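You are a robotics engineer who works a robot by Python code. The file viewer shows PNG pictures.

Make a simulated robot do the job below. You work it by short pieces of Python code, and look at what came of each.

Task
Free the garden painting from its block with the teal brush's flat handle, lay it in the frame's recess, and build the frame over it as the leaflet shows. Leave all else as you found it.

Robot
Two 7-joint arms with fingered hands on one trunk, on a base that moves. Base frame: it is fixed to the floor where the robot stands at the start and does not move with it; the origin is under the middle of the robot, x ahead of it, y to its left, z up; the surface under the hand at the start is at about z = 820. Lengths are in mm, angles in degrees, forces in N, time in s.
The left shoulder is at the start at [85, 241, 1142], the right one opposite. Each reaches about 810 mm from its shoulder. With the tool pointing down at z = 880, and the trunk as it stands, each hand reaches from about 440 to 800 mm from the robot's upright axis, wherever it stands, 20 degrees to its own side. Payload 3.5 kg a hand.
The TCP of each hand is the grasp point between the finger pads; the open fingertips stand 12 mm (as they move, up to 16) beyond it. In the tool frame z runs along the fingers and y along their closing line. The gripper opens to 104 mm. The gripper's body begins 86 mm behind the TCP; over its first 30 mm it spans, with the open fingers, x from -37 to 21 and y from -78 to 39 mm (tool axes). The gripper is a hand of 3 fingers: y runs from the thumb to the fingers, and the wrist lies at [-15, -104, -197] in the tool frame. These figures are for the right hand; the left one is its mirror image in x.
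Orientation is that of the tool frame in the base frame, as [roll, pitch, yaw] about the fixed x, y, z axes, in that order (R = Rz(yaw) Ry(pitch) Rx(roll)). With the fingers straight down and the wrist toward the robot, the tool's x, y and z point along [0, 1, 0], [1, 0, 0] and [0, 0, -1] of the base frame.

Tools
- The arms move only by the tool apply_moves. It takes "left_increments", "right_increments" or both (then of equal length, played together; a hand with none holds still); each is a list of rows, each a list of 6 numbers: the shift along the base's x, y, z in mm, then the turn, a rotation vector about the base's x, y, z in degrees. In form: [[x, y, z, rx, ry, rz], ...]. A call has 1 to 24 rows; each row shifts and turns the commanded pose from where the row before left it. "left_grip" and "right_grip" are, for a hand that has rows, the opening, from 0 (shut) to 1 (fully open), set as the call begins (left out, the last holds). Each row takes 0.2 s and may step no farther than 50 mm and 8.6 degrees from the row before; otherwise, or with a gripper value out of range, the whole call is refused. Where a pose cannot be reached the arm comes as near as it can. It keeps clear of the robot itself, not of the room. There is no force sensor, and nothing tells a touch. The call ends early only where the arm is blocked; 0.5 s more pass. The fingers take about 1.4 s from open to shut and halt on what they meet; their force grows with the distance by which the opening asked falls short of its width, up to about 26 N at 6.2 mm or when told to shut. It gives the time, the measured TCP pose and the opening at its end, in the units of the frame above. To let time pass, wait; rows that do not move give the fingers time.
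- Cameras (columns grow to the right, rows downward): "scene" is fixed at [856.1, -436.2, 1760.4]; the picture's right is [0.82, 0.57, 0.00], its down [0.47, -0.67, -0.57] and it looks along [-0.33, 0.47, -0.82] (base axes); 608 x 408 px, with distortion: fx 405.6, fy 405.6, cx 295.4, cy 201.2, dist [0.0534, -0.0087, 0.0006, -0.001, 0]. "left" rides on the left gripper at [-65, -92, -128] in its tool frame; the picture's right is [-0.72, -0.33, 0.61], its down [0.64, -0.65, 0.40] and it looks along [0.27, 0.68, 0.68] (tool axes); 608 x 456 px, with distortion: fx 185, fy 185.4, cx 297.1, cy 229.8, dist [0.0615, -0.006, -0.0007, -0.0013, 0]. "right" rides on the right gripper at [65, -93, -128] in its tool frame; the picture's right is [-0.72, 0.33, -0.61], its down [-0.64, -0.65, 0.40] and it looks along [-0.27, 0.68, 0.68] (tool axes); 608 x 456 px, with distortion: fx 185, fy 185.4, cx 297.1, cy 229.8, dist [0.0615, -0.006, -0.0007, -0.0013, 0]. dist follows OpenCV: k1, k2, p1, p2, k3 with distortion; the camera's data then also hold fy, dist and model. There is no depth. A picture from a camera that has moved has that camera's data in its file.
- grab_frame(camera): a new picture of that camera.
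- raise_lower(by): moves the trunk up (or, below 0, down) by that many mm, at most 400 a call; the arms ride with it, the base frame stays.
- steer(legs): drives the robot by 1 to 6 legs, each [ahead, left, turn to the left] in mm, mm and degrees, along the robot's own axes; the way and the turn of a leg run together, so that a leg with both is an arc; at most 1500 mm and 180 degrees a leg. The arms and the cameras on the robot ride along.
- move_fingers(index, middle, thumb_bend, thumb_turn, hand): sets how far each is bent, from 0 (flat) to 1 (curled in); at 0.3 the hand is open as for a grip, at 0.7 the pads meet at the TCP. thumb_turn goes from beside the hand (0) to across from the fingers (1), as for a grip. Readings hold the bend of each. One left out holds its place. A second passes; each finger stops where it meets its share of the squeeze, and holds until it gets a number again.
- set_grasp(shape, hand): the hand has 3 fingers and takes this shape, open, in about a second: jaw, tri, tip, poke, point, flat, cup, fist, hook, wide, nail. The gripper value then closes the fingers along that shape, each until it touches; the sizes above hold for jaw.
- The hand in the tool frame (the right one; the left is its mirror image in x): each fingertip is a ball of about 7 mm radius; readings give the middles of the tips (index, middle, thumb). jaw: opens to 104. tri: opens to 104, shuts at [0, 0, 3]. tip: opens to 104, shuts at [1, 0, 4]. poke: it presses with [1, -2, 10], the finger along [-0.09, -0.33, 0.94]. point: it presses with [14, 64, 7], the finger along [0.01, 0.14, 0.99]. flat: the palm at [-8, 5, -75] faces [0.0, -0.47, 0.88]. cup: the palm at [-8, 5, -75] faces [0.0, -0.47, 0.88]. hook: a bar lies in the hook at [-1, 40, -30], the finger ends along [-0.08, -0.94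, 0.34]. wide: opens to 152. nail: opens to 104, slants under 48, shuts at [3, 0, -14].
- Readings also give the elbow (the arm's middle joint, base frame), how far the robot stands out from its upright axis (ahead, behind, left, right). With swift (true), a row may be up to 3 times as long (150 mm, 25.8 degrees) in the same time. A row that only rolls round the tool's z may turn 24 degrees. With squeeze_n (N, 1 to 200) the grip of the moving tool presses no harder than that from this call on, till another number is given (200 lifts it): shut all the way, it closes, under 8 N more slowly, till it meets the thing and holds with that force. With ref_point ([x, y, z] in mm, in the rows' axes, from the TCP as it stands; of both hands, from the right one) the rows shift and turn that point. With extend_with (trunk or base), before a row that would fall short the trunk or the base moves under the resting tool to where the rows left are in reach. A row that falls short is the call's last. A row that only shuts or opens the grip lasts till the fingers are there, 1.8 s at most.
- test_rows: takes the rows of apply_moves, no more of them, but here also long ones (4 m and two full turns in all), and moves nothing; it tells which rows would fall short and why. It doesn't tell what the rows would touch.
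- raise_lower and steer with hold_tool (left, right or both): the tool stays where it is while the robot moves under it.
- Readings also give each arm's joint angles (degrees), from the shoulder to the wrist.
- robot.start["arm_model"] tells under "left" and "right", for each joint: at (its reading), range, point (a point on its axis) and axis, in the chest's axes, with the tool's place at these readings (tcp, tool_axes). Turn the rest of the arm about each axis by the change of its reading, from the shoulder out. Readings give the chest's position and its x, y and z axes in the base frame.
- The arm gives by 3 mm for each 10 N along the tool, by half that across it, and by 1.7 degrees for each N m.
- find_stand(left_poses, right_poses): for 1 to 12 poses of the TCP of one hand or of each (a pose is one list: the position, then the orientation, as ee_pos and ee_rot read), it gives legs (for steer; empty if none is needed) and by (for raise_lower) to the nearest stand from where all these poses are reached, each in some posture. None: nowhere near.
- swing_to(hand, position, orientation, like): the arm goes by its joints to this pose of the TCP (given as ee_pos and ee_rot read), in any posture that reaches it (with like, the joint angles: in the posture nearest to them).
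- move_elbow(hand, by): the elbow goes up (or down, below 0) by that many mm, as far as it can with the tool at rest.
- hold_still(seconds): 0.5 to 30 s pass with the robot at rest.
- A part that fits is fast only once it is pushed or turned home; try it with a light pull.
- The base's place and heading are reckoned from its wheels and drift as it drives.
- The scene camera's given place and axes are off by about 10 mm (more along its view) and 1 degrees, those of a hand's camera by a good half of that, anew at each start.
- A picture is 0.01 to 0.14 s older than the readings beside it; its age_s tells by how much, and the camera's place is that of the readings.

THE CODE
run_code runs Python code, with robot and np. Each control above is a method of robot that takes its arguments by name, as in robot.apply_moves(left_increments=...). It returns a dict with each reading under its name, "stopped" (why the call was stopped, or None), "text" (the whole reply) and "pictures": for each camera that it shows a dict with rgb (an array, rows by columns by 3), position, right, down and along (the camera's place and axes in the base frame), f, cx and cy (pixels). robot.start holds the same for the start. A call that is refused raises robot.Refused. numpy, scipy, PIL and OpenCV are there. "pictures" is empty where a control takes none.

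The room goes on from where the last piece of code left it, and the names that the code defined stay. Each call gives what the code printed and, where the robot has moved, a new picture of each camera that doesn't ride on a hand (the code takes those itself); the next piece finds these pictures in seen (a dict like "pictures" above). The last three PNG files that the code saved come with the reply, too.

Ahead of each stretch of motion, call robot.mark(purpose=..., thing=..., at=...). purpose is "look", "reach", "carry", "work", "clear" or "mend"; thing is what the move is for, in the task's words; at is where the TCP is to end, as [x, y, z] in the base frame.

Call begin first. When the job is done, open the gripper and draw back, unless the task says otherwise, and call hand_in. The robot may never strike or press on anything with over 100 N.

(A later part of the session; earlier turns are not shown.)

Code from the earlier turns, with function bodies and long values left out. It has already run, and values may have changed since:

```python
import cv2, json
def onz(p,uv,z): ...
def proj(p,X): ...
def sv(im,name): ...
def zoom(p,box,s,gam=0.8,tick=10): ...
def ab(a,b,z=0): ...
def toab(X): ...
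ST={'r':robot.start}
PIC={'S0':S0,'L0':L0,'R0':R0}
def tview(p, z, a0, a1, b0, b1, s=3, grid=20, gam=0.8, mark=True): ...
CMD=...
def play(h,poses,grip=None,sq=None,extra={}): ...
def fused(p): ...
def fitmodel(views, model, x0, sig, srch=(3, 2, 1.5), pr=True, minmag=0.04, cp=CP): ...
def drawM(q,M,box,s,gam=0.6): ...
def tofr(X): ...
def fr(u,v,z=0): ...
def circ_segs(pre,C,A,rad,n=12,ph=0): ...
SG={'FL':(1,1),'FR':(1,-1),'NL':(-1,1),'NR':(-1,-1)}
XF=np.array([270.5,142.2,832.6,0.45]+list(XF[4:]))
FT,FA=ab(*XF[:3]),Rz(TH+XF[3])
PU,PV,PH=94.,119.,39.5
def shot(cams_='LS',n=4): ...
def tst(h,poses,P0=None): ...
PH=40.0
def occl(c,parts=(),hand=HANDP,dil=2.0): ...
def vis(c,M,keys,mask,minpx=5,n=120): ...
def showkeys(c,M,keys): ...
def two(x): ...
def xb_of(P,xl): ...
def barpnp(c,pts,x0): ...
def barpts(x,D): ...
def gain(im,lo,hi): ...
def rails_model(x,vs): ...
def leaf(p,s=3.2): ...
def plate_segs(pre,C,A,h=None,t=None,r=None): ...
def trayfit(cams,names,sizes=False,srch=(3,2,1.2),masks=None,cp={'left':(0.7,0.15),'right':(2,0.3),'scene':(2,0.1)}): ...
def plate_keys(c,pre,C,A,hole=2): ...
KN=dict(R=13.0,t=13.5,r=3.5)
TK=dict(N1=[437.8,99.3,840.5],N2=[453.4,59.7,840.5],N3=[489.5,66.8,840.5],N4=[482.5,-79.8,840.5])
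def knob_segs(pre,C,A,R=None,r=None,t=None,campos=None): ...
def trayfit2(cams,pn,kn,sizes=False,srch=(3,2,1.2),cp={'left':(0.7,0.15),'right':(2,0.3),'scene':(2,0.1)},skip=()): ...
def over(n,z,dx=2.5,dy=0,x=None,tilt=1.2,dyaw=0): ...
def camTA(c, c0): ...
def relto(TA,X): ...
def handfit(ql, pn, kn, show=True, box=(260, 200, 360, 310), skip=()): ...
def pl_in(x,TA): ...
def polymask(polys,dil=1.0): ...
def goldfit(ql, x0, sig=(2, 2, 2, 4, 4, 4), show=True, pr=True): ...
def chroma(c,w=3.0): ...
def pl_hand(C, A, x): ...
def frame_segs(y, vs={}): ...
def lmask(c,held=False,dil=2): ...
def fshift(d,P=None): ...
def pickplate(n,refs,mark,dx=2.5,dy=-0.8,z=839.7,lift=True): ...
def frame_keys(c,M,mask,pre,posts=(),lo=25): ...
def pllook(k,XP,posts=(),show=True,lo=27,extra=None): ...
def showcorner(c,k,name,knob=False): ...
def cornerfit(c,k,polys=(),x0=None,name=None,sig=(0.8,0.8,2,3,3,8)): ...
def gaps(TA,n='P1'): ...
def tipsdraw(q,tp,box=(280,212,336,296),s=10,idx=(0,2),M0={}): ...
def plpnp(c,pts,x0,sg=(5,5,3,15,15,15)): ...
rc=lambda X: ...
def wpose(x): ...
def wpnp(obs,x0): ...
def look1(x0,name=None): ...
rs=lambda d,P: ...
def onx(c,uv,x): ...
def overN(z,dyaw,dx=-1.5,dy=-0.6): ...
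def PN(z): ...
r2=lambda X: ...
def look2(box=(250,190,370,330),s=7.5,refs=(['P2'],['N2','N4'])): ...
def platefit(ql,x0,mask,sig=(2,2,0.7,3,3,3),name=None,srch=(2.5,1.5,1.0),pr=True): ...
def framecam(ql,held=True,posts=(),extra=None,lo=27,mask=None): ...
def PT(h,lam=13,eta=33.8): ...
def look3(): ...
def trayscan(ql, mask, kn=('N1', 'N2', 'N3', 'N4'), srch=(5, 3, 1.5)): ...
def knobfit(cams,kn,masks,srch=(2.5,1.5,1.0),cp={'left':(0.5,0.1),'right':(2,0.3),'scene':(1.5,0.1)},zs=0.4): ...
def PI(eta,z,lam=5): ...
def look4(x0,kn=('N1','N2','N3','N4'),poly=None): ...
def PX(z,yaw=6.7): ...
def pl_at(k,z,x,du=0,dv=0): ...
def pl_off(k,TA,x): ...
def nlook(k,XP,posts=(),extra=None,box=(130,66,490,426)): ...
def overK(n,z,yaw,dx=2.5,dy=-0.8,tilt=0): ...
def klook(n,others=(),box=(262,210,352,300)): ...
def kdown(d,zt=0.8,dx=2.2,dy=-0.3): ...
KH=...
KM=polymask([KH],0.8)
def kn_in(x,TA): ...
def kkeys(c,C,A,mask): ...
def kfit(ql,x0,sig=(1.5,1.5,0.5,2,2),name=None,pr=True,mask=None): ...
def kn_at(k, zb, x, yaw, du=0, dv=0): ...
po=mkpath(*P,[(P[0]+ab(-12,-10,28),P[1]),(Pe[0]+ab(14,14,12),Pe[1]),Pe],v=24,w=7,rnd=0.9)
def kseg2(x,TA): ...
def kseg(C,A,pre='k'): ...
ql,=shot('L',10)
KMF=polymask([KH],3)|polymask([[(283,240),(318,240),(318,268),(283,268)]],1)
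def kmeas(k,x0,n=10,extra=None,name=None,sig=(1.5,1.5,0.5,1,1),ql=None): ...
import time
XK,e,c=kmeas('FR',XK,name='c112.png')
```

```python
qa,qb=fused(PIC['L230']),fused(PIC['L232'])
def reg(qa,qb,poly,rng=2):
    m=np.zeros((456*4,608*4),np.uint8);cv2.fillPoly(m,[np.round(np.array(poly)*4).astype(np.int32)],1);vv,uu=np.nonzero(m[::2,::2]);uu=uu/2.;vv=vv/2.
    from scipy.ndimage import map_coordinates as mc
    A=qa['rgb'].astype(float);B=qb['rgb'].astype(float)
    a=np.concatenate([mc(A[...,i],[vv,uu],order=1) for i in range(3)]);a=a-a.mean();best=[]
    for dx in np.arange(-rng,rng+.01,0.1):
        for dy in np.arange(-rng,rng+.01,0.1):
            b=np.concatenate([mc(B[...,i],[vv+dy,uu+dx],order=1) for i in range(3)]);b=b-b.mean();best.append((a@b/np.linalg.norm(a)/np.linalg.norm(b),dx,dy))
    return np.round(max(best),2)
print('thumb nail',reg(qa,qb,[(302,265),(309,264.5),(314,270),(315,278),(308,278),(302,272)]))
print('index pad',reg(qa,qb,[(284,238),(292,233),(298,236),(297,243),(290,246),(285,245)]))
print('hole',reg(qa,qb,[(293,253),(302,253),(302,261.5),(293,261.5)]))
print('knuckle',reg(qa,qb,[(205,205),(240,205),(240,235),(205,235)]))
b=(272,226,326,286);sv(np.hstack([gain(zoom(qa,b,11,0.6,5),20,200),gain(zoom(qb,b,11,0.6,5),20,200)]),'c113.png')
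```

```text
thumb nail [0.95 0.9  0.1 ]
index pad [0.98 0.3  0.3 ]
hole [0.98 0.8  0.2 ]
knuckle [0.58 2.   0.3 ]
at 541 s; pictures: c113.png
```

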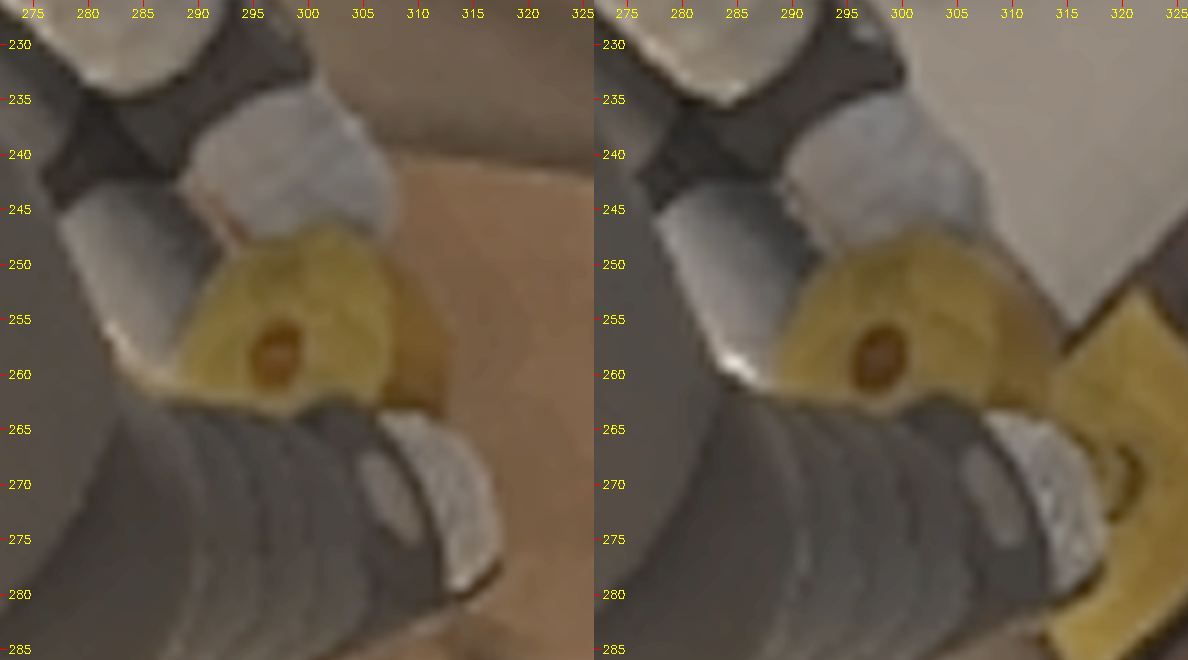

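```python
def kstep(d,fs=(0.5,1.0),sq=None):
    P=CMD['left'];d=np.array(d,float)
    play('left',[fshift([d[0]*min(1,f*2),d[1]*min(1,f*2),d[2]*f],P) for f in fs],sq=sq)
kstep([0.45,0.45,-6.3])
XK,e,c=kmeas('FR',XK,name='c114.png')
```

```text
t 541.6 stopped None base [-1.9, -2.5, 0.1] chest [10.3, -0.0, 1395.2]
  left [355.8, 76.6, 890.8] [179.1, -0.4, -1.4] w 17.8 q [41.2, 33.1, -77.4, 85.6, 80.7, -43.9, -54.8] elb [204.5, 384.8, 1192.3]
  ab [363.   26.3 890.8] err [-0.2 -0.6  0.7] [-0.31  0.27  0.14]
['L233']
knob in hand [ 2.35  1.31  1.58  0.16 -0.56] 34
hand [  92.8 -116.2  891.6] - cmd [ 1.  -0.2  1.5] - reading [0.4 0.2 0.7]
FR knob bottom - post top [0.81 0.87 3.43] tilt [0.3 0.8] top z 890.0 w 17.8
at 542 s; pictures: scene, c114.png
```

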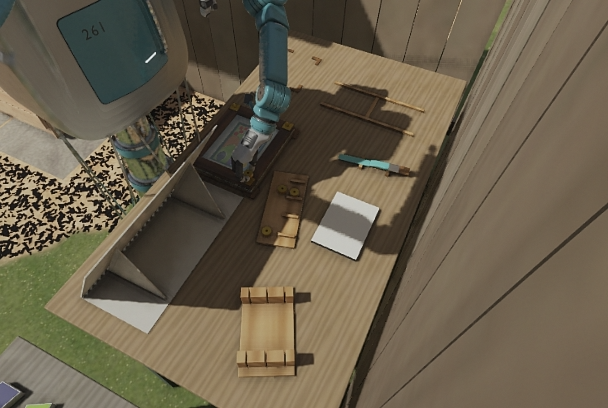

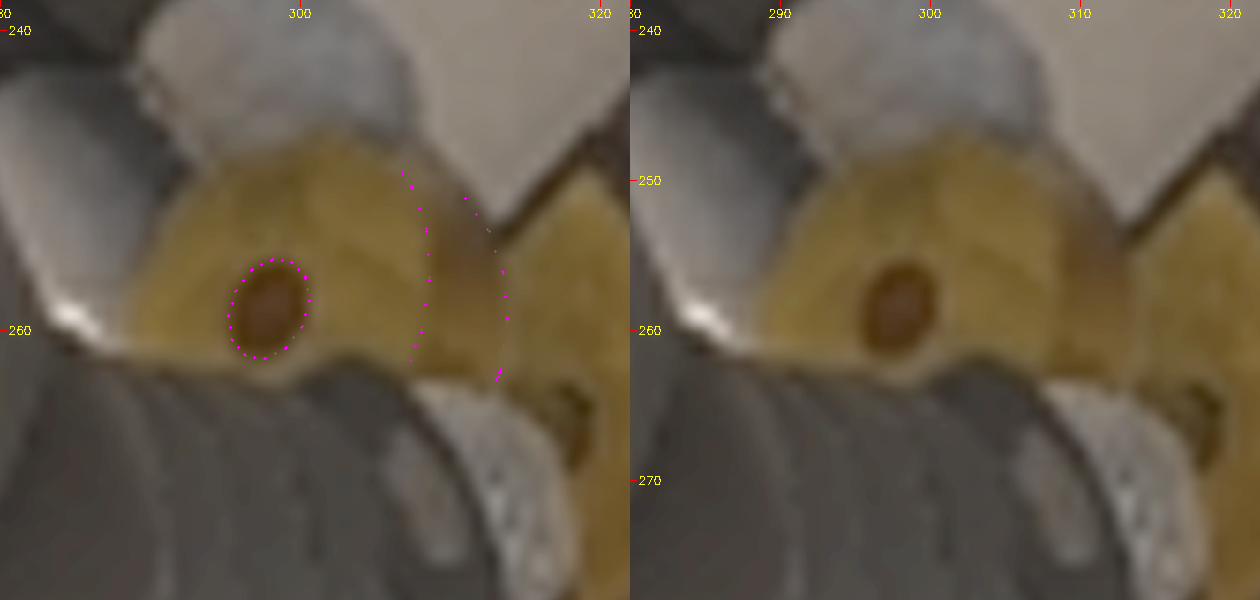

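```python
kstep([-0.75,-0.8,-2.2])
XK,e,c=kmeas('FR',XK)
```

```text
t 542.5 stopped None base [-1.9, -2.5, 0.1] chest [10.3, -0.0, 1395.2]
  left [355.6, 77.0, 886.7] [179.1, -0.4, -1.4] w 17.6 q [41.0, 32.8, -77.4, 85.1, 80.7, -43.6, -55.1] elb [203.2, 379.1, 1191.0]
  ab [362.9  26.8 886.7] err [ 0.4  0.7 -1.2] [-0.31  0.27  0.14]
['L234']
knob in hand [ 2.43  1.46  1.56  0.04 -0.3 ] 34
hand [  91.8 -116.4  888.3] - cmd [0.8 0.4 0.4] - reading [ 0.1 -0.5  0.9]
FR knob bottom - post top [-0.03  0.45  0.18] tilt [0.1 0.9] top z 886.8 w 17.6
at 543 s; pictures: scene
```

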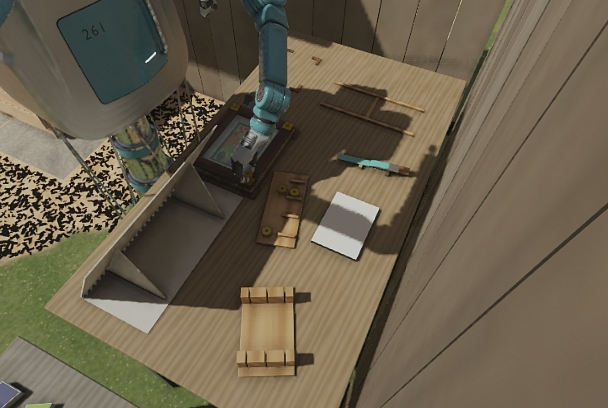

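```python
kstep([0,-0.3,-5],fs=(0.3,0.65,1.0))
XK2,e,c=kmeas('FR',XK,name='c115.png',sig=(1.5,1.5,1.5,2,2))
```

```text
t 543.5 stopped None base [-1.9, -2.5, 0.1] chest [10.4, -0.2, 1395.1]
  left [355.7, 76.1, 883.8] [179.0, -0.5, -1.4] w 17.6 q [40.6, 32.3, -77.4, 84.0, 81.0, -43.3, -56.1] elb [204.5, 380.5, 1188.0]
  ab [362.8  25.9 883.8] err [0.4 0.1 0.9] [-0.42  0.18  0.14]
['L235']
knob in hand [ 2.43  1.4   1.18 -0.37  0.65] 34
hand [  92.1 -117.3  883.7] - cmd [ 1.1 -0.1  0.8] - reading [ 0.4 -0.4  0.6]
FR knob bottom - post top [ 0.43 -0.45 -4.06] tilt [-0.8  1.5] top z 882.5 w 17.6
at 544 s; pictures: scene, c115.png
```

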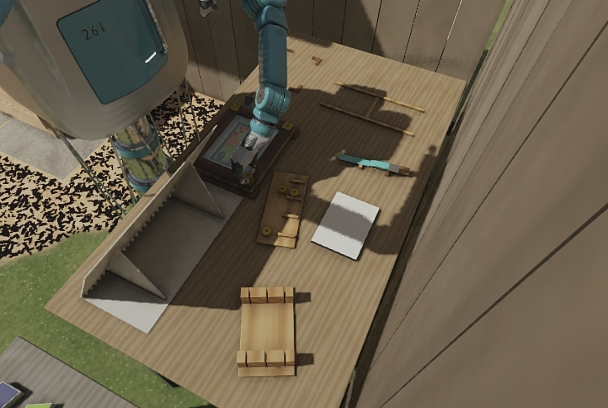

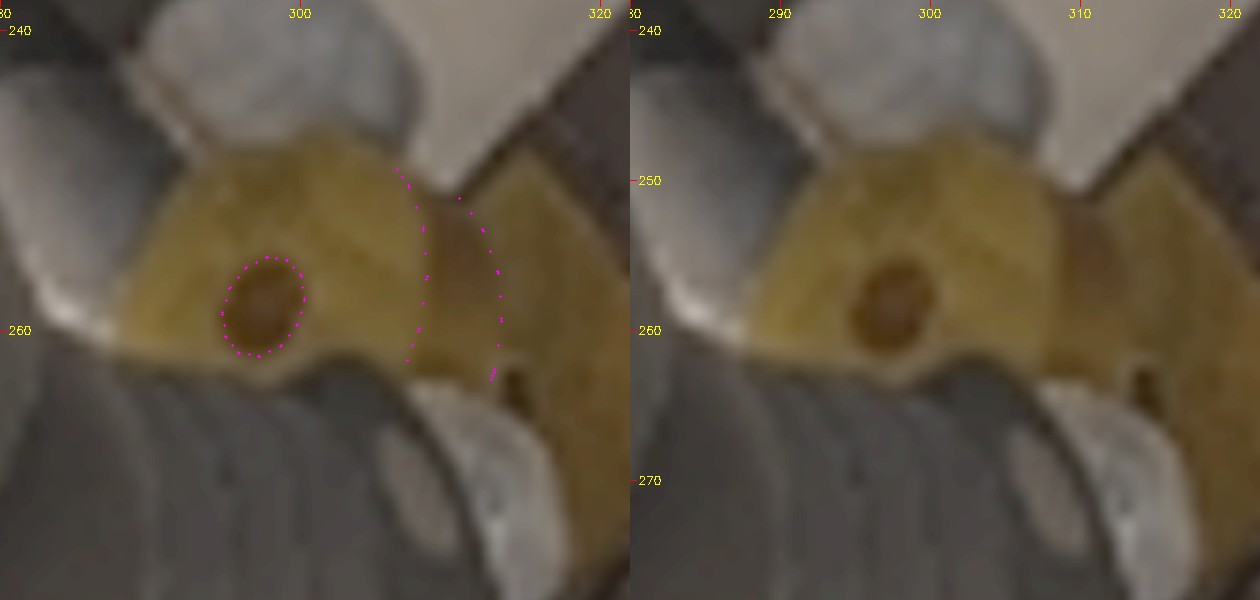

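```python
kstep([-0.3,0.2,-6],fs=(0.3,0.65,1.0))
XK3,e,c=kmeas('FR',XK2,name='c116.png',sig=(1.5,1.5,1.5,2,2))
```

```text
t 544.6 stopped None base [-1.9, -2.5, 0.1] chest [10.4, -0.2, 1395.2]
  left [354.0, 75.2, 876.0] [179.3, -0.4, -1.5] w 17.4 q [40.2, 31.8, -77.5, 83.0, 80.7, -42.9, -56.5] elb [205.8, 377.0, 1186.0]
  ab [361.   25.2 876. ] err [-1.1 -0.8 -0.9] [-0.11  0.23  0.05]
['L236']
knob in hand [ 2.84  1.57  0.86 -0.42  1.  ] 34
hand [  91.6 -117.2  877.5] - cmd [ 0.9 -0.3  0.6] - reading [1.  0.4 0.2]
FR knob bottom - post top [ 0.44 -0.6  -9.94] tilt [-1.3  1.5] top z 876.7 w 17.4
at 545 s; pictures: scene, c116.png
```

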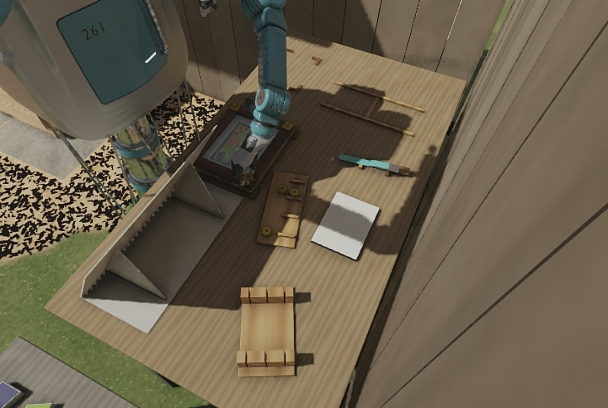

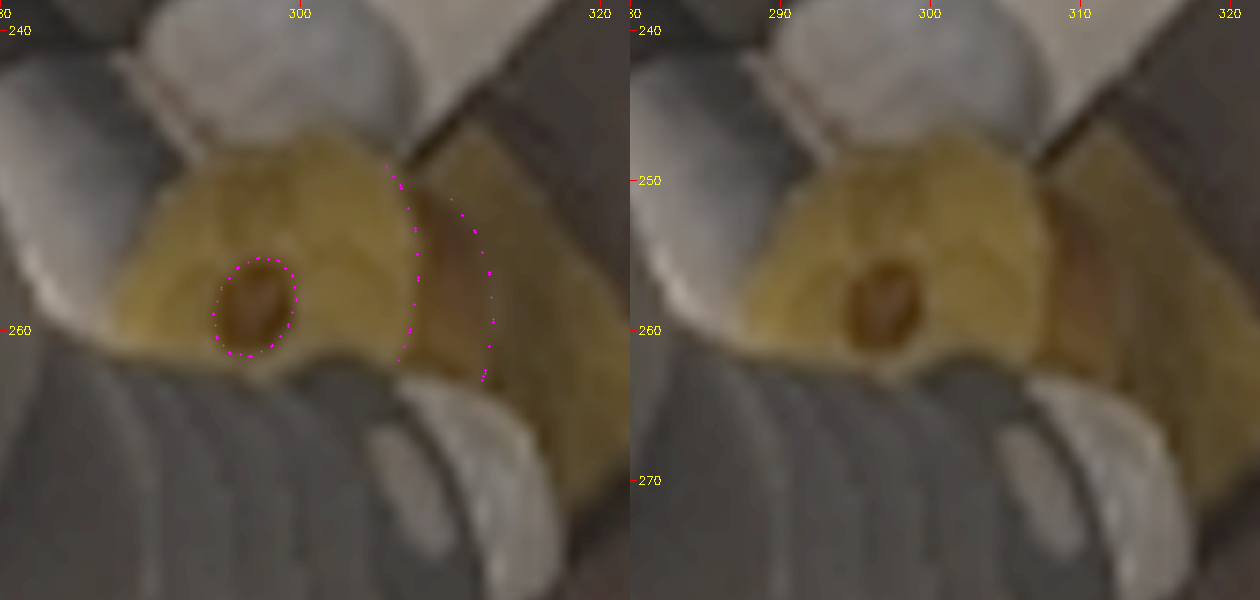

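```python
robot.mark(purpose='work',thing='first round knob',at=fshift([-0.3,0.3,-3.5])[0].tolist())
kstep([-0.3,0.3,-8.0],fs=(0.25,0.5,0.75,1.0),sq=22)
XK4,e,c=kmeas('FR',XK3,name='c117.png',sig=(1.5,1.5,1.5,2,2))
print(ST['r']['left_fingertips'])
sv(gain(zoom(c,(265,220,345,300),10,0.6),20,200),'c118.png')
```

```text
t 545.7 stopped None base [-1.9, -2.5, 0.1] chest [8.7, -0.0, 1395.5]
  left [354.1, 74.9, 872.0] [179.1, -0.8, -1.4] w 16.8 q [39.7, 31.6, -77.3, 82.2, 81.2, -42.4, -57.7] elb [200.5, 375.9, 1185.1]
  ab [361.1  24.9 872. ] err [-0.7 -1.4  3.1] [-0.37 -0.13  0.14]
['L237']
knob in hand [ 2.23  1.42  1.57 -0.5   0.67] 34
hand [  90.6 -117.7  874.5] - cmd [ 0.2 -1.   5.6] - reading [ 0.5 -0.5  0.5]
FR knob bottom - post top [ -1.17  -0.9  -13.62] tilt [-1.2  1.7] top z 873.0 w 16.8
[[-4.9, 12.2, 3.0], [10.6, 14.9, 3.1], [-1.0, -15.5, 1.5]]
at 546 s; pictures: scene, c117.png, c118.png
```

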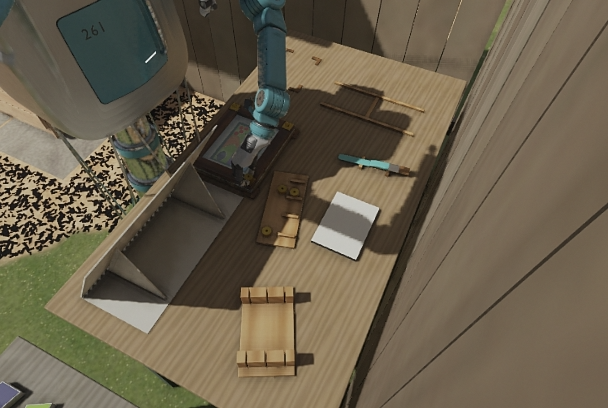

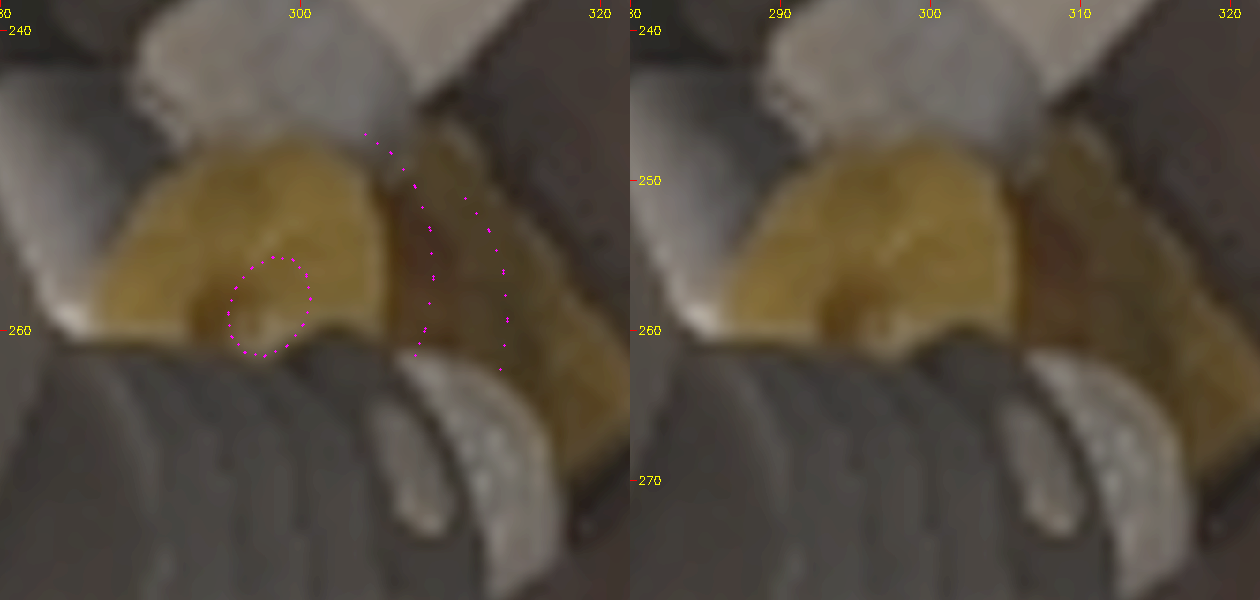

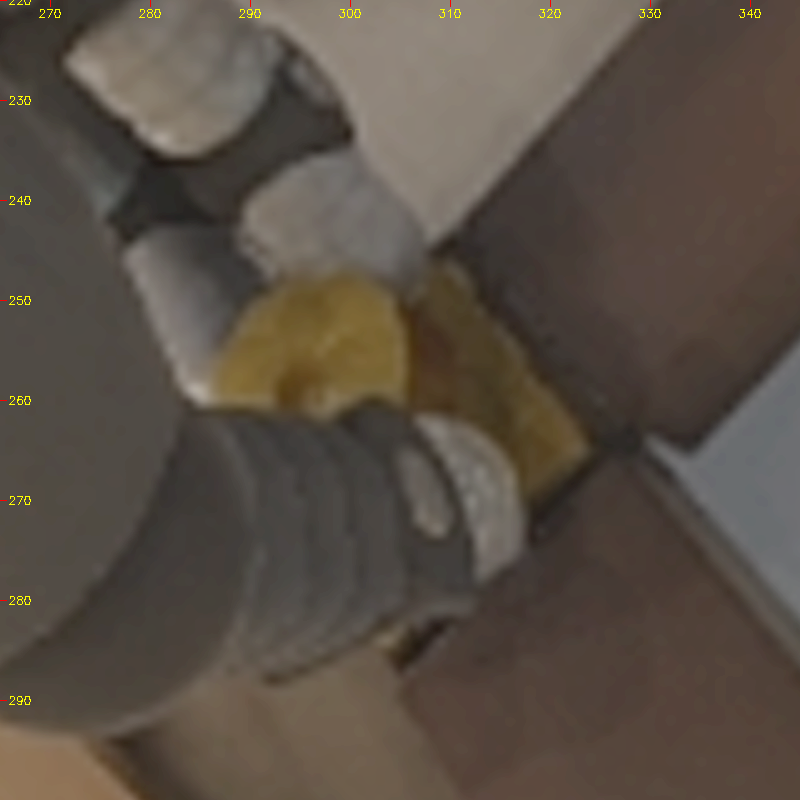

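```python
def kseat(c,k,name=None,z0=(872,873.5,875,876.5),mask=None,vmax=None,pr=True):
    # knob on post k: fits the top's height (and a little sideways play) from the visible top rim
    best=None;m=KM if mask is None else mask
    if vmax is not None: m=m|polymask([[(270,vmax),(330,vmax),(330,300),(270,300)]],0)
    f=lambda x:kseg(fr(SG[k][0]*PU+x[0],SG[k][1]*PV+x[1],x[2]-XF[2]),FA);out=[]
    for z in z0:
        x0=[0,0,z];K=[q for q in kkeys(c,fr(SG[k][0]*PU,SG[k][1]*PV,z-XF[2]),FA,m) if q[0][1]=='o']
        x,cs=fitmodel([(c,K,3,0.35)],f,x0,(0.4,0.4,3),srch=(2,1.3,1.0),minmag=0.02,cp={'left':(0.01,0.005),'right':(0.01,0.005),'scene':(0.01,0.005)},pr=False);out.append(x)
    x=np.median(out,0)
    if pr: print('seat fits',np.round(out,1).tolist(),'in hand',np.round(relto(c['TA'],fr(SG[k][0]*PU+x[0],SG[k][1]*PV+x[1],x[2]-XF[2])),1))
    if name:
        u=proj(c,[fr(SG[k][0]*PU,SG[k][1]*PV,x[2]-XF[2])])[0];b=(int(u[0])-18,int(u[1])-20,int(u[0])+24,int(u[1])+20)
        sv(np.hstack([gain(drawM(c,{q:v for q,v in f(x).items() if q[1]!='b'},b,15,0.6),20,200),gain(zoom(c,b,15,0.6),20,200)]),name)
    return x
KM2=polymask([[(0,170),(250,170),(301,231),(309,246),(308,250),(305,249.5),(302,246.5),(296,246),(291,248.5),(287,253),(284,259),(284,260),(298,260),(304,259),(308,260.5),(313,262),(319,274),(318,280),(290,292),(260,292),(200,275),(0,456)]],0)
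x=kseat(c,'FR','c119.png',mask=KM2)
```

```text
seat fits [[0.3, -0.0, 875.6], [0.2, 0.0, 875.7], [0.3, 0.0, 875.7], [0.3, 0.1, 875.7]] in hand [ 3.9  0.7 -1.1]
at 546 s; pictures: c119.png
```

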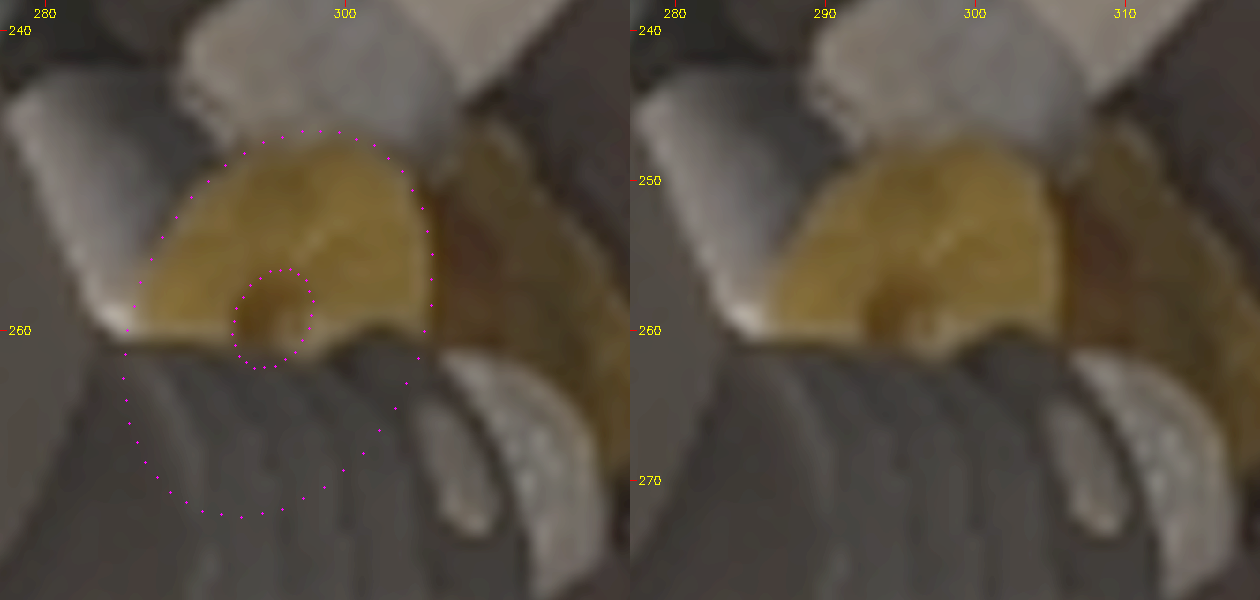

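```python
L=[]
for nm,p in PIC.items():
    if p.get('cam') in('left','right'):
        try:
            cc=fused(p)
        except Exception as ex: continue
        for n in ['N1','N2','N3','N4']:
            X=ab(*TK[n]);d=X-np.array(cc['position']);D=np.linalg.norm(d)
            if d@np.array(cc['along'])<0.3*D: continue
            u=proj(cc,[X])[0]
            if not(15<u[0]<593 and 15<u[1]<441): continue
            el=np.degrees(np.arcsin(-d[2]/D));ca=d@np.array(cc['along'])/D
            vis_=max(0,8-6*np.tan(np.radians(el)))*np.cos(np.radians(el))*185/(D*ca)
            if u[0]<320 and u[1]>170 and u[1]<300 or u[0]<200 and u[1]>170: continue
            L.append((round(vis_,2),nm,n,int(D),int(el),np.round(u).astype(int).tolist()))
L.sort(reverse=True);print(L[:30])
ims=[];used=set()
for v,nm,n,D,el,u in L:
    if nm in used: continue
    used.add(nm);cc=fused(PIC[nm]);b=(u[0]-25,u[1]-22,u[0]+25,u[1]+22);im=gain(zoom(cc,b,7,0.6,0),20,210);cv2.putText(im,nm+n,(4,14),0,0.5,(255,255,255),1);ims.append(im)
    if len(ims)==12: break
sv(np.vstack([np.hstack(ims[i:i+4]) for i in (0,4,8)]),'c120.png')
```

```text
[(np.float64(10.7), 'L74', 'N4', 119, 20, [352, 83]), (np.float64(10.13), 'L85', 'N4', 130, 19, [341, 79]), (np.float64(7.95), 'L114', 'N4', 173, 13, [334, 118]), (np.float64(4.59), 'L16', 'N3', 307, 20, [277, 33]), (np.float64(4.49), 'L47', 'N3', 321, 21, [369, 23]), (np.float64(4.46), 'L15', 'N3', 309, 21, [280, 34]), (np.float64(4.31), 'L19', 'N2', 339, 21, [376, 22]), (np.float64(4.3), 'L20', 'N2', 339, 21, [376, 22]), (np.float64(4.18), 'L18', 'N2', 339, 22, [372, 22]), (np.float64(4.18), 'L17', 'N1', 320, 24, [409, 29]), (np.float64(4.02), 'L125', 'N3', 352, 27, [591, 201]), (np.float64(3.99), 'L20', 'N3', 325, 22, [351, 55]), (np.float64(3.99), 'L19',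 'N3', 325, 22, [351, 55]), (np.float64(3.95), 'L94', 'N3', 378, 22, [543, 199]), (np.float64(3.93), 'L212', 'N1', 159, 33, [321, 217]), (np.float64(3.92), 'L81', 'N3', 384, 18, [496, 175]), (np.float64(3.91), 'L124', 'N3', 360, 27, [587, 203]), (np.float64(3.9), 'L214', 'N1', 156, 34, [322, 219]), (np.float64(3.9), 'L17', 'N2', 348, 22, [377, 39]), (np.float64(3.89), 'L16', 'N4', 446, 14, [243, 17]), (np.float64(3.87), 'L213', 'N1', 156, 34, [322, 220]), (np.float64(3.86), 'L18', 'N3', 325, 23, [348, 56]), (np.float64(3.85), 'L12', 'N3', 340, 23, [349, 38]), (np.float64(3.84), 'L123', 'N3', 361, 27, [579, 194]), (np.float64(3.83), 'L221', 'N4', 221, 39, [582, 62]), (np.float64(3.83), 'L15', 'N4', 448, 14, [245, 19]), (np.float64(3.83), 'L126', 'N2', 335, 29, [583, 243]), (np.float64(3.81), 'L214', 'N4', 322, 15, [304, 147]), (np.float64(3.79), 'L213', 'N4', 322, 15, [304, 148]), (np.float64(3.78), 'L91', 'N3', 390, 20, [504, 177])]
at 546 s; pictures: c120.png
```

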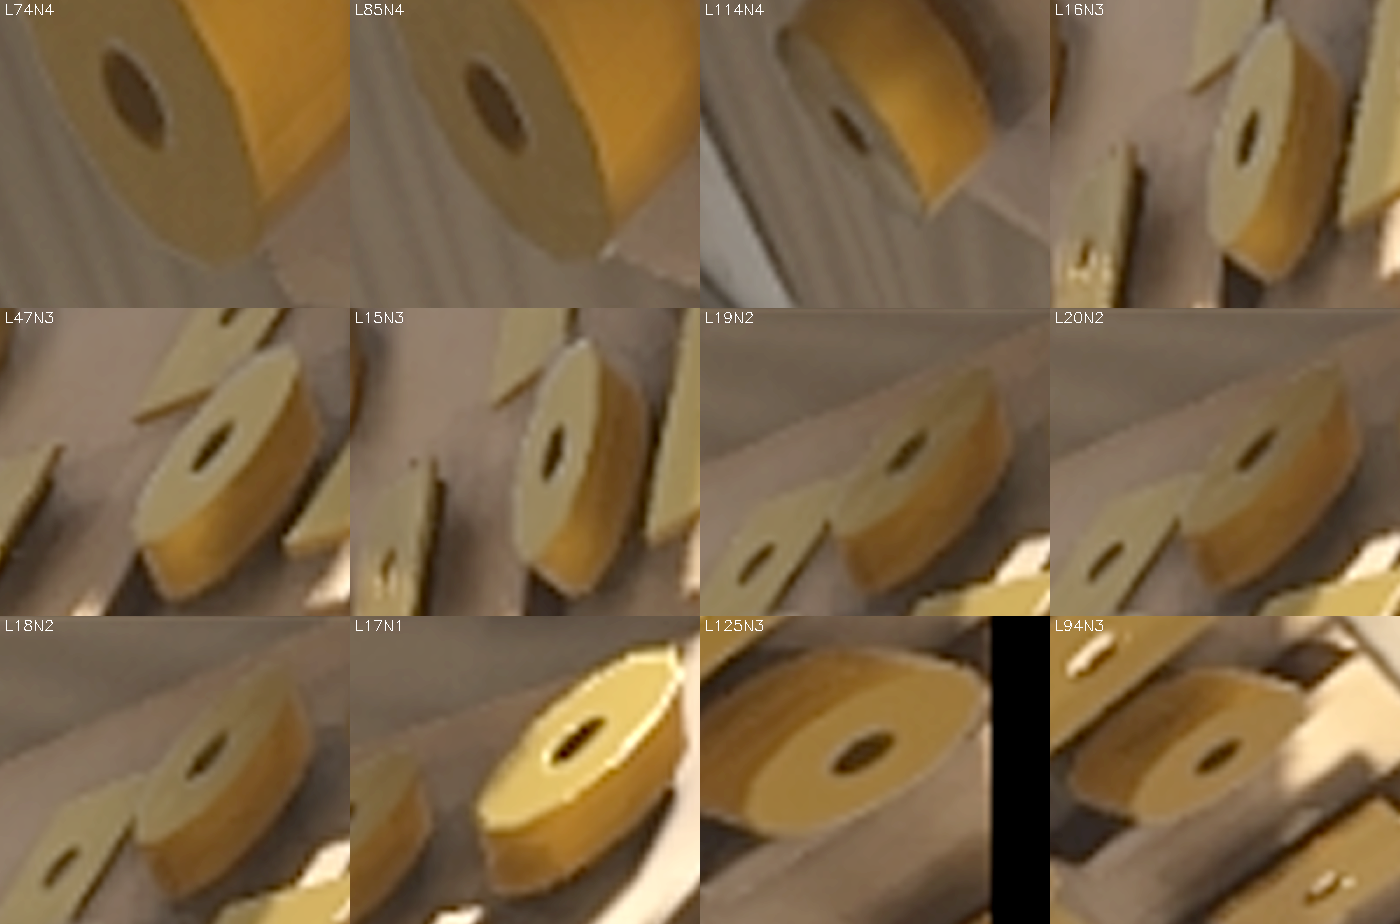

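```python
ims=[]
for nm in ['L74','L85','L114']:
    cc=fused(PIC[nm]);u=np.round(proj(cc,[ab(*TK['N4'])])[0]).astype(int);b=(u[0]-35,u[1]-65,u[0]+65,u[1]+35);ims.append(gain(zoom(cc,b,5,0.6,10),20,210))
sv(np.hstack(ims),'c121.png')
```

```text
at 546 s; pictures: c121.png
```

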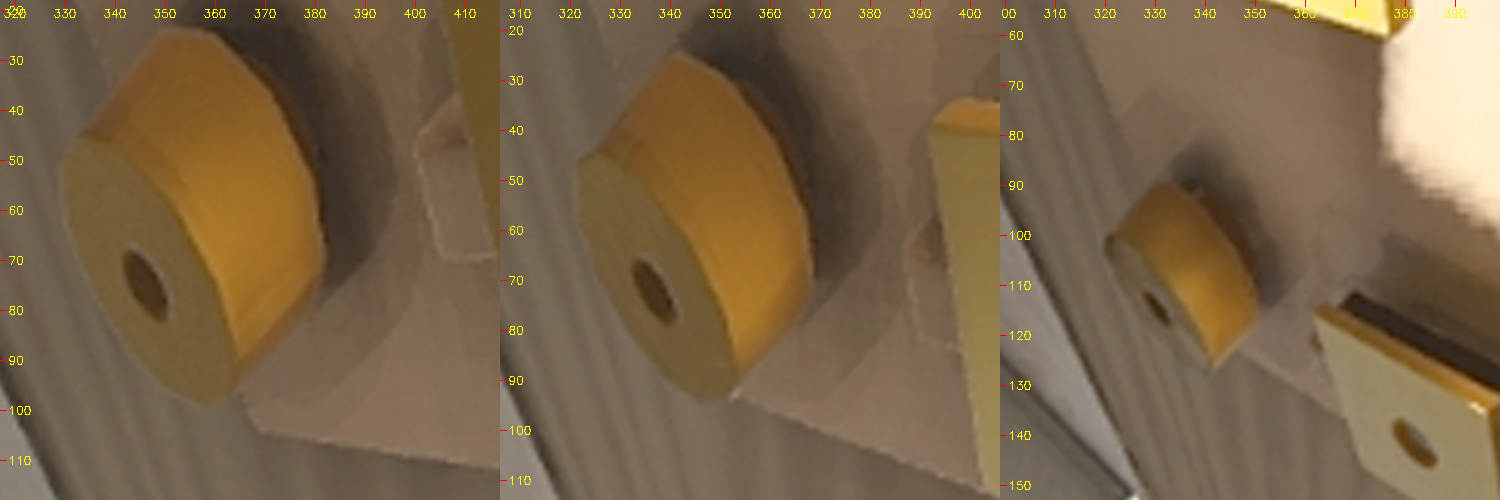

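```python
cs3=[fused(PIC[nm]) for nm in ['L74','L85','L114']]
def m4(x,cam):
    C=ab(x[0],x[1],x[2]);A=np.eye(3)
    return {**circ_segs('o',C,A,x[3]*1.003,24),**circ_segs('h',C,A,x[6]*1.012,12),**circ_segs('b',C-A[:,2]*x[5],A,x[4]*1.003,24)}
# start: top centre from the hole's pixel in the three views
hp=[(346,75),(337,72.5),(330.5,114.5)]
print([np.round(toab(onz(cc,[h],840.0)[0]),1) for cc,h in zip(cs3,hp)])
X0=toab(onz(cs3[0],[hp[0]],840.0)[0])
from scipy.optimize import least_squares
def tri(cams,uv,x0):
    so=least_squares(lambda X:np.concatenate([proj(cc,[X])[0]-np.array(u) for cc,u in zip(cams,uv)]),x0);return so.x,so.fun
X,f=tri(cs3,hp,ab(*X0));print(np.round(toab(X),1),np.round(f,1),[np.round(toab(np.array(cc['position'])),0) for cc in cs3])
x0=np.r_[toab(X),12.35,12.35,10,3.2];V=[]
for cc in cs3:
    d=np.array(cc['position'])-X;an=np.degrees(np.arctan2(d[1],d[0]))
    V.append((cc,['o%d'%i for i in range(24)]+['h%d'%i for i in range(12)]+['b%d'%i for i in range(24) if abs((i*15+7.5-an+180)%360-180)<80],3,0.4))
x,cs=fitmodel(V,lambda x:m4(x,None),x0,[3,3,3,1,2,3,0.5],srch=(5,3,2,1.2),minmag=0.012,cp={'left':(1.0,0.15)})
ims=[]
for cc in cs:
    u=np.round(proj(cc,[ab(*x[:3])])[0]).astype(int);b=(u[0]-30,u[1]-60,u[0]+60,u[1]+30);ims.append(gain(drawM(cc,m4(x,None),b,5.5,0.6),20,210))
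sv(np.hstack(ims),'c122.png')
cc=cs[2];sv(gain(zoom(cc,(315,80,365,130),18,0.6,10),20,150),'c123.png')
```

```text
[array([479.6, -84.1, 840. ]), array([480.6, -84.7, 840. ]), array([479. , -87.4, 840. ])]
[483.3 -81.5 841.6] [ 0.2  0.1 -0.5 -0.2  0.4  0.2] [array([571., -17., 882.]), array([566.,   4., 884.]), array([575.,  55., 882.])]
x [483.1, -81.63, 841.57, 11.92, 11.89, 9.04, 3.15]
sd [1.48, 1.56, 0.87, 0.21, 0.26, 0.19, 0.11]
    left [-0.01, -0.02, 0.02, -0.04, -0.0, 0.0] [-0.15, -0.29, 0.02, -0.27, 0.04, 0.3, 0.39, -0.18, -0.08, -0.13, -0.09, 0.46, 0.43, 0.49, 0.37, 0.02, 0.26, 0.06, 0.52, 0.4, 0.3, -0.28, -0.97, -0.38, 0.15, 0.21, 0.24, 0.29, 0.25, -0.34, -0.5, -0.59, -0.45, -0.57, 0.15, 0.21, 0.03, -0.25, 0.24, -0.14, 0.18, -0.21, -0.09, -0.35, 0.31, -0.32]
    left [-0.23, -0.04, 0.12, -0.01, -0.0, -0.01] [-0.17, -0.23, -0.09, -0.24, -0.09, 0.13, 0.51, -0.01, -0.97, -0.53, 0.59, 0.29, 0.54, 0.24, 0.23, -0.05, -0.04, -0.02, 0.09, -0.09, 0.29, 0.57, -0.16, -0.73, 0.09, 0.17, 0.17, 0.1, 0.33, -0.38, -0.51, -0.47, -0.5, -0.49, 0.06, -0.04, -0.06, -0.13, 0.15, -0.12, 0.16, -0.17, -0.02, -0.43, 0.03, 0.3, -0.06]
    left [0.26, 0.07, -0.14, 0.01, -0.01, 0.01] [-0.19, -0.27, -0.16, -0.16, -0.17, -0.21, 0.36, -0.01, -0.64, -0.35, -0.13, -0.21, 0.05, 0.19, 0.2, 0.1, 0.38, 0.66, 0.1, -0.04, 0.15, -0.39, 1.01, -0.52, -0.03, -0.06, -0.0, -0.06, 0.2, -0.1, -0.32, -0.26, -0.35, -0.47, -0.35, -0.0, 0.09, 0.01, 0.12, -0.02, 0.17, 0.04, 0.01, -0.02, 0.39, 0.11, 0.24]
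at 546 s; pictures: c122.png, c123.png
```

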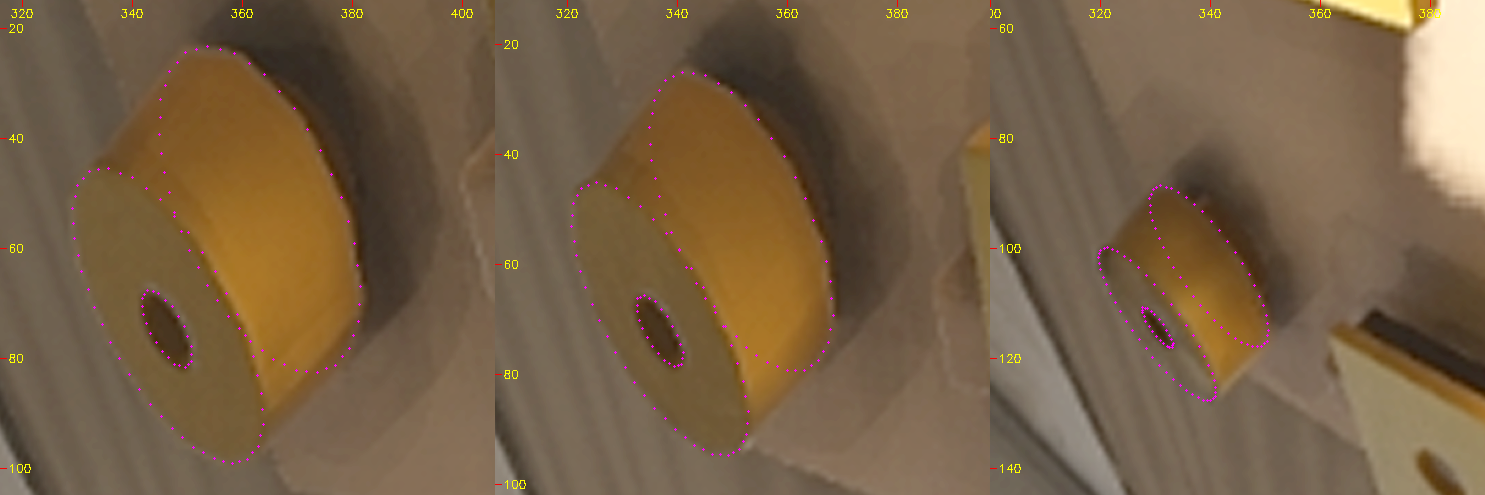

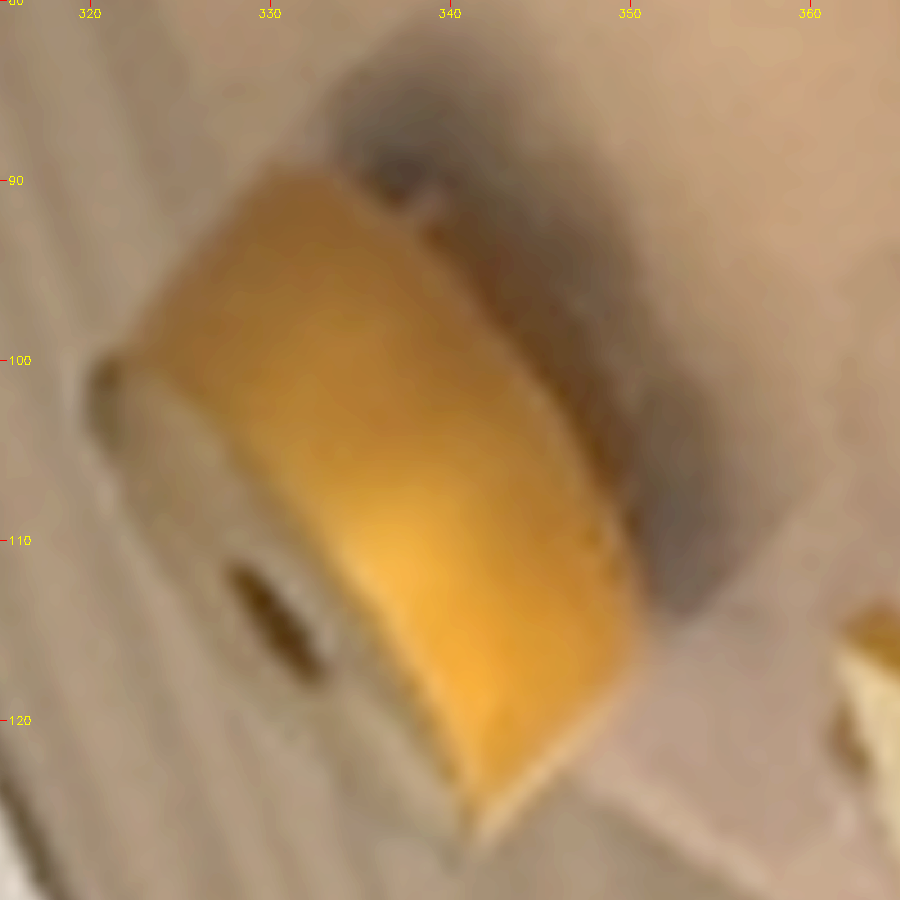

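```python
nms=['L223','L226','L230','L231','L237','L214']
cs6=[fused(PIC[nm]) for nm in nms]
ims=[tview(cc,828,395,535,20,150,3.5,20,0.6,False) for cc in cs6]
for im,nm in zip(ims,nms): cv2.putText(im,nm,(40,40),0,0.6,(255,255,255),1)
sv(np.vstack([np.hstack(ims[:3]),np.hstack(ims[3:])]),'c124.png')
```

```text
at 546 s; pictures: c124.png
```

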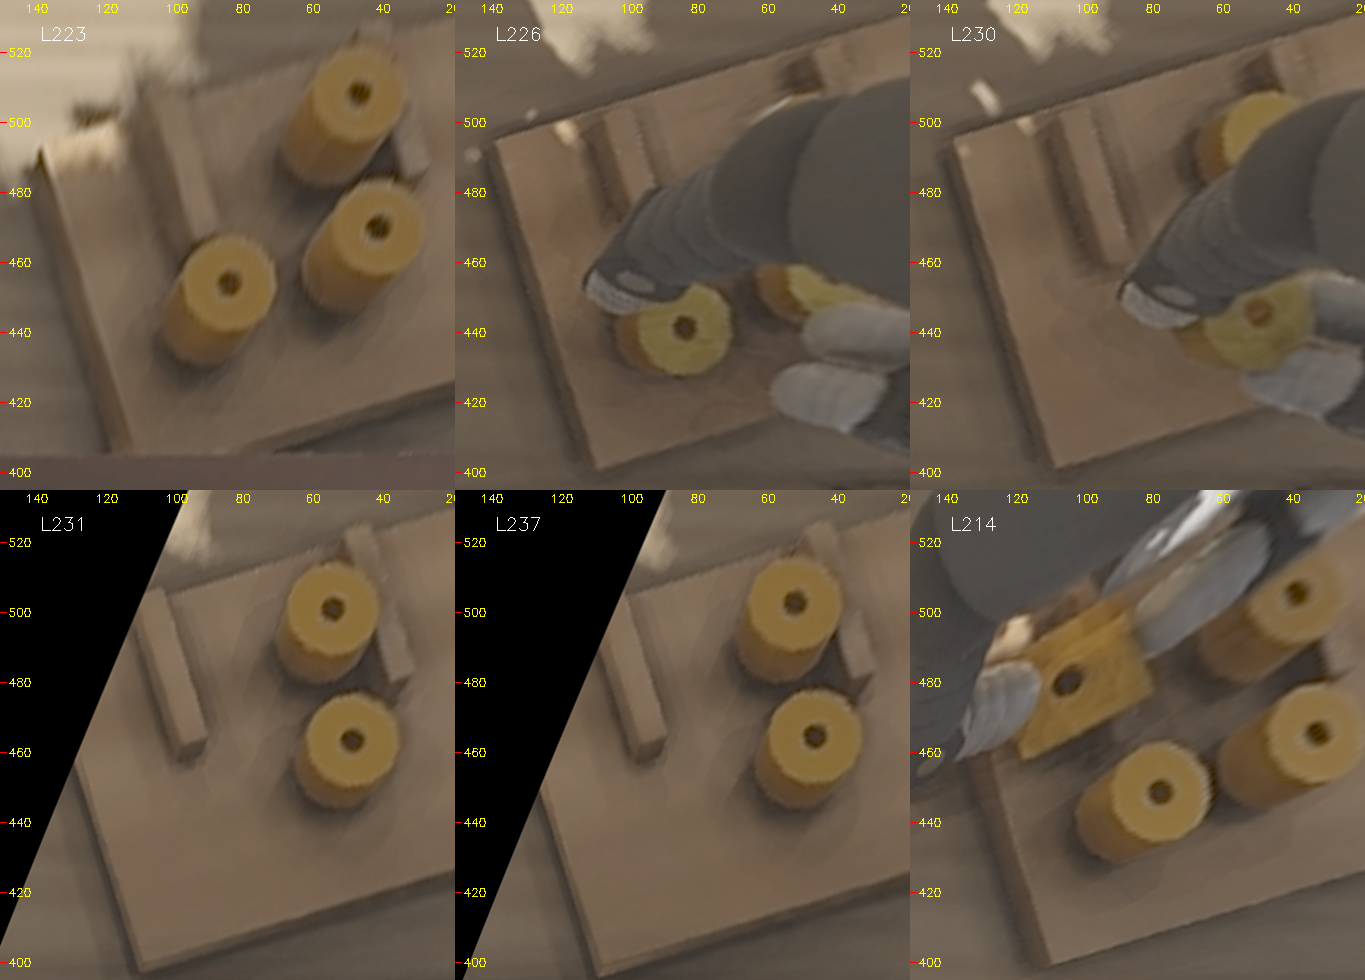

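```python
def mt(x):
    C=ab(x[0],x[1],x[2]);t=np.radians(x[3]);ea=ab(np.cos(t),np.sin(t),0)-ab(0,0,0);eb=ab(np.sin(t),-np.cos(t),0)-ab(0,0,0)
    M={'tl':(C,C+ea*x[4]),'tn':(C,C+eb*120),'tf':(C+ea*x[4],C+ea*x[4]+eb*120)}
    for i,n in enumerate(['N2','N3']): M.update(knob_segs(n,ab(x[5+2*i],x[6+2*i],x[9]),np.eye(3),R=12.0,r=3.15,t=9))
    return M
x0=[401,109,825.5,17.5,99.5,*TK['N2'][:2],*TK['N3'][:2],840.1];M=mt(x0);V=[]
for nm in ['L223','L224','L226','L227','L230','L231','L233','L237']:
    cc=fused(PIC[nm]);m=occl(cc,[],dil=3)|KMF
    ks=[('tl',0.05,0.9)]+([('tn',0.03,0.9)] if nm not in('L223','L224') else [('tn',0.5,0.95)])+[('tf',0.03,0.2),('tf',0.35,0.55)]
    ks+=[n+'h%d'%i for n in ('N2','N3') for i in range(8)]*2+[n+'o%d'%i for n in ('N2','N3') for i in range(12)]
    V.append((cc,vis(cc,M,ks,m,minpx=0.4),3,0.35))
x,cs=fitmodel(V,mt,x0,[3,3,4,2,3,2,2,2,2,2],srch=(2.5,1.5,1.0),minmag=0.012,cp={'left':(0.8,0.15)},pr=False);print(np.round(x,2))
ims=[]
for cc,v in list(zip(cs,V))[::2]:
    u=np.round(proj(cc,[ab(445,90,830)])[0]).astype(int);b=(u[0]-75,u[1]-70,u[0]+75,u[1]+70);ims.append(gain(drawM(cc,showkeys(cc,mt(x),v[1]),b,4.5,0.6),20,210))
sv(np.vstack([np.hstack(ims[:2]),np.hstack(ims[2:])]),'c125.png')
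```

```text
[400.12 109.1  827.83  17.03  98.67 454.14  55.14 489.29  60.39 841.21]
at 546 s; pictures: c125.png
```

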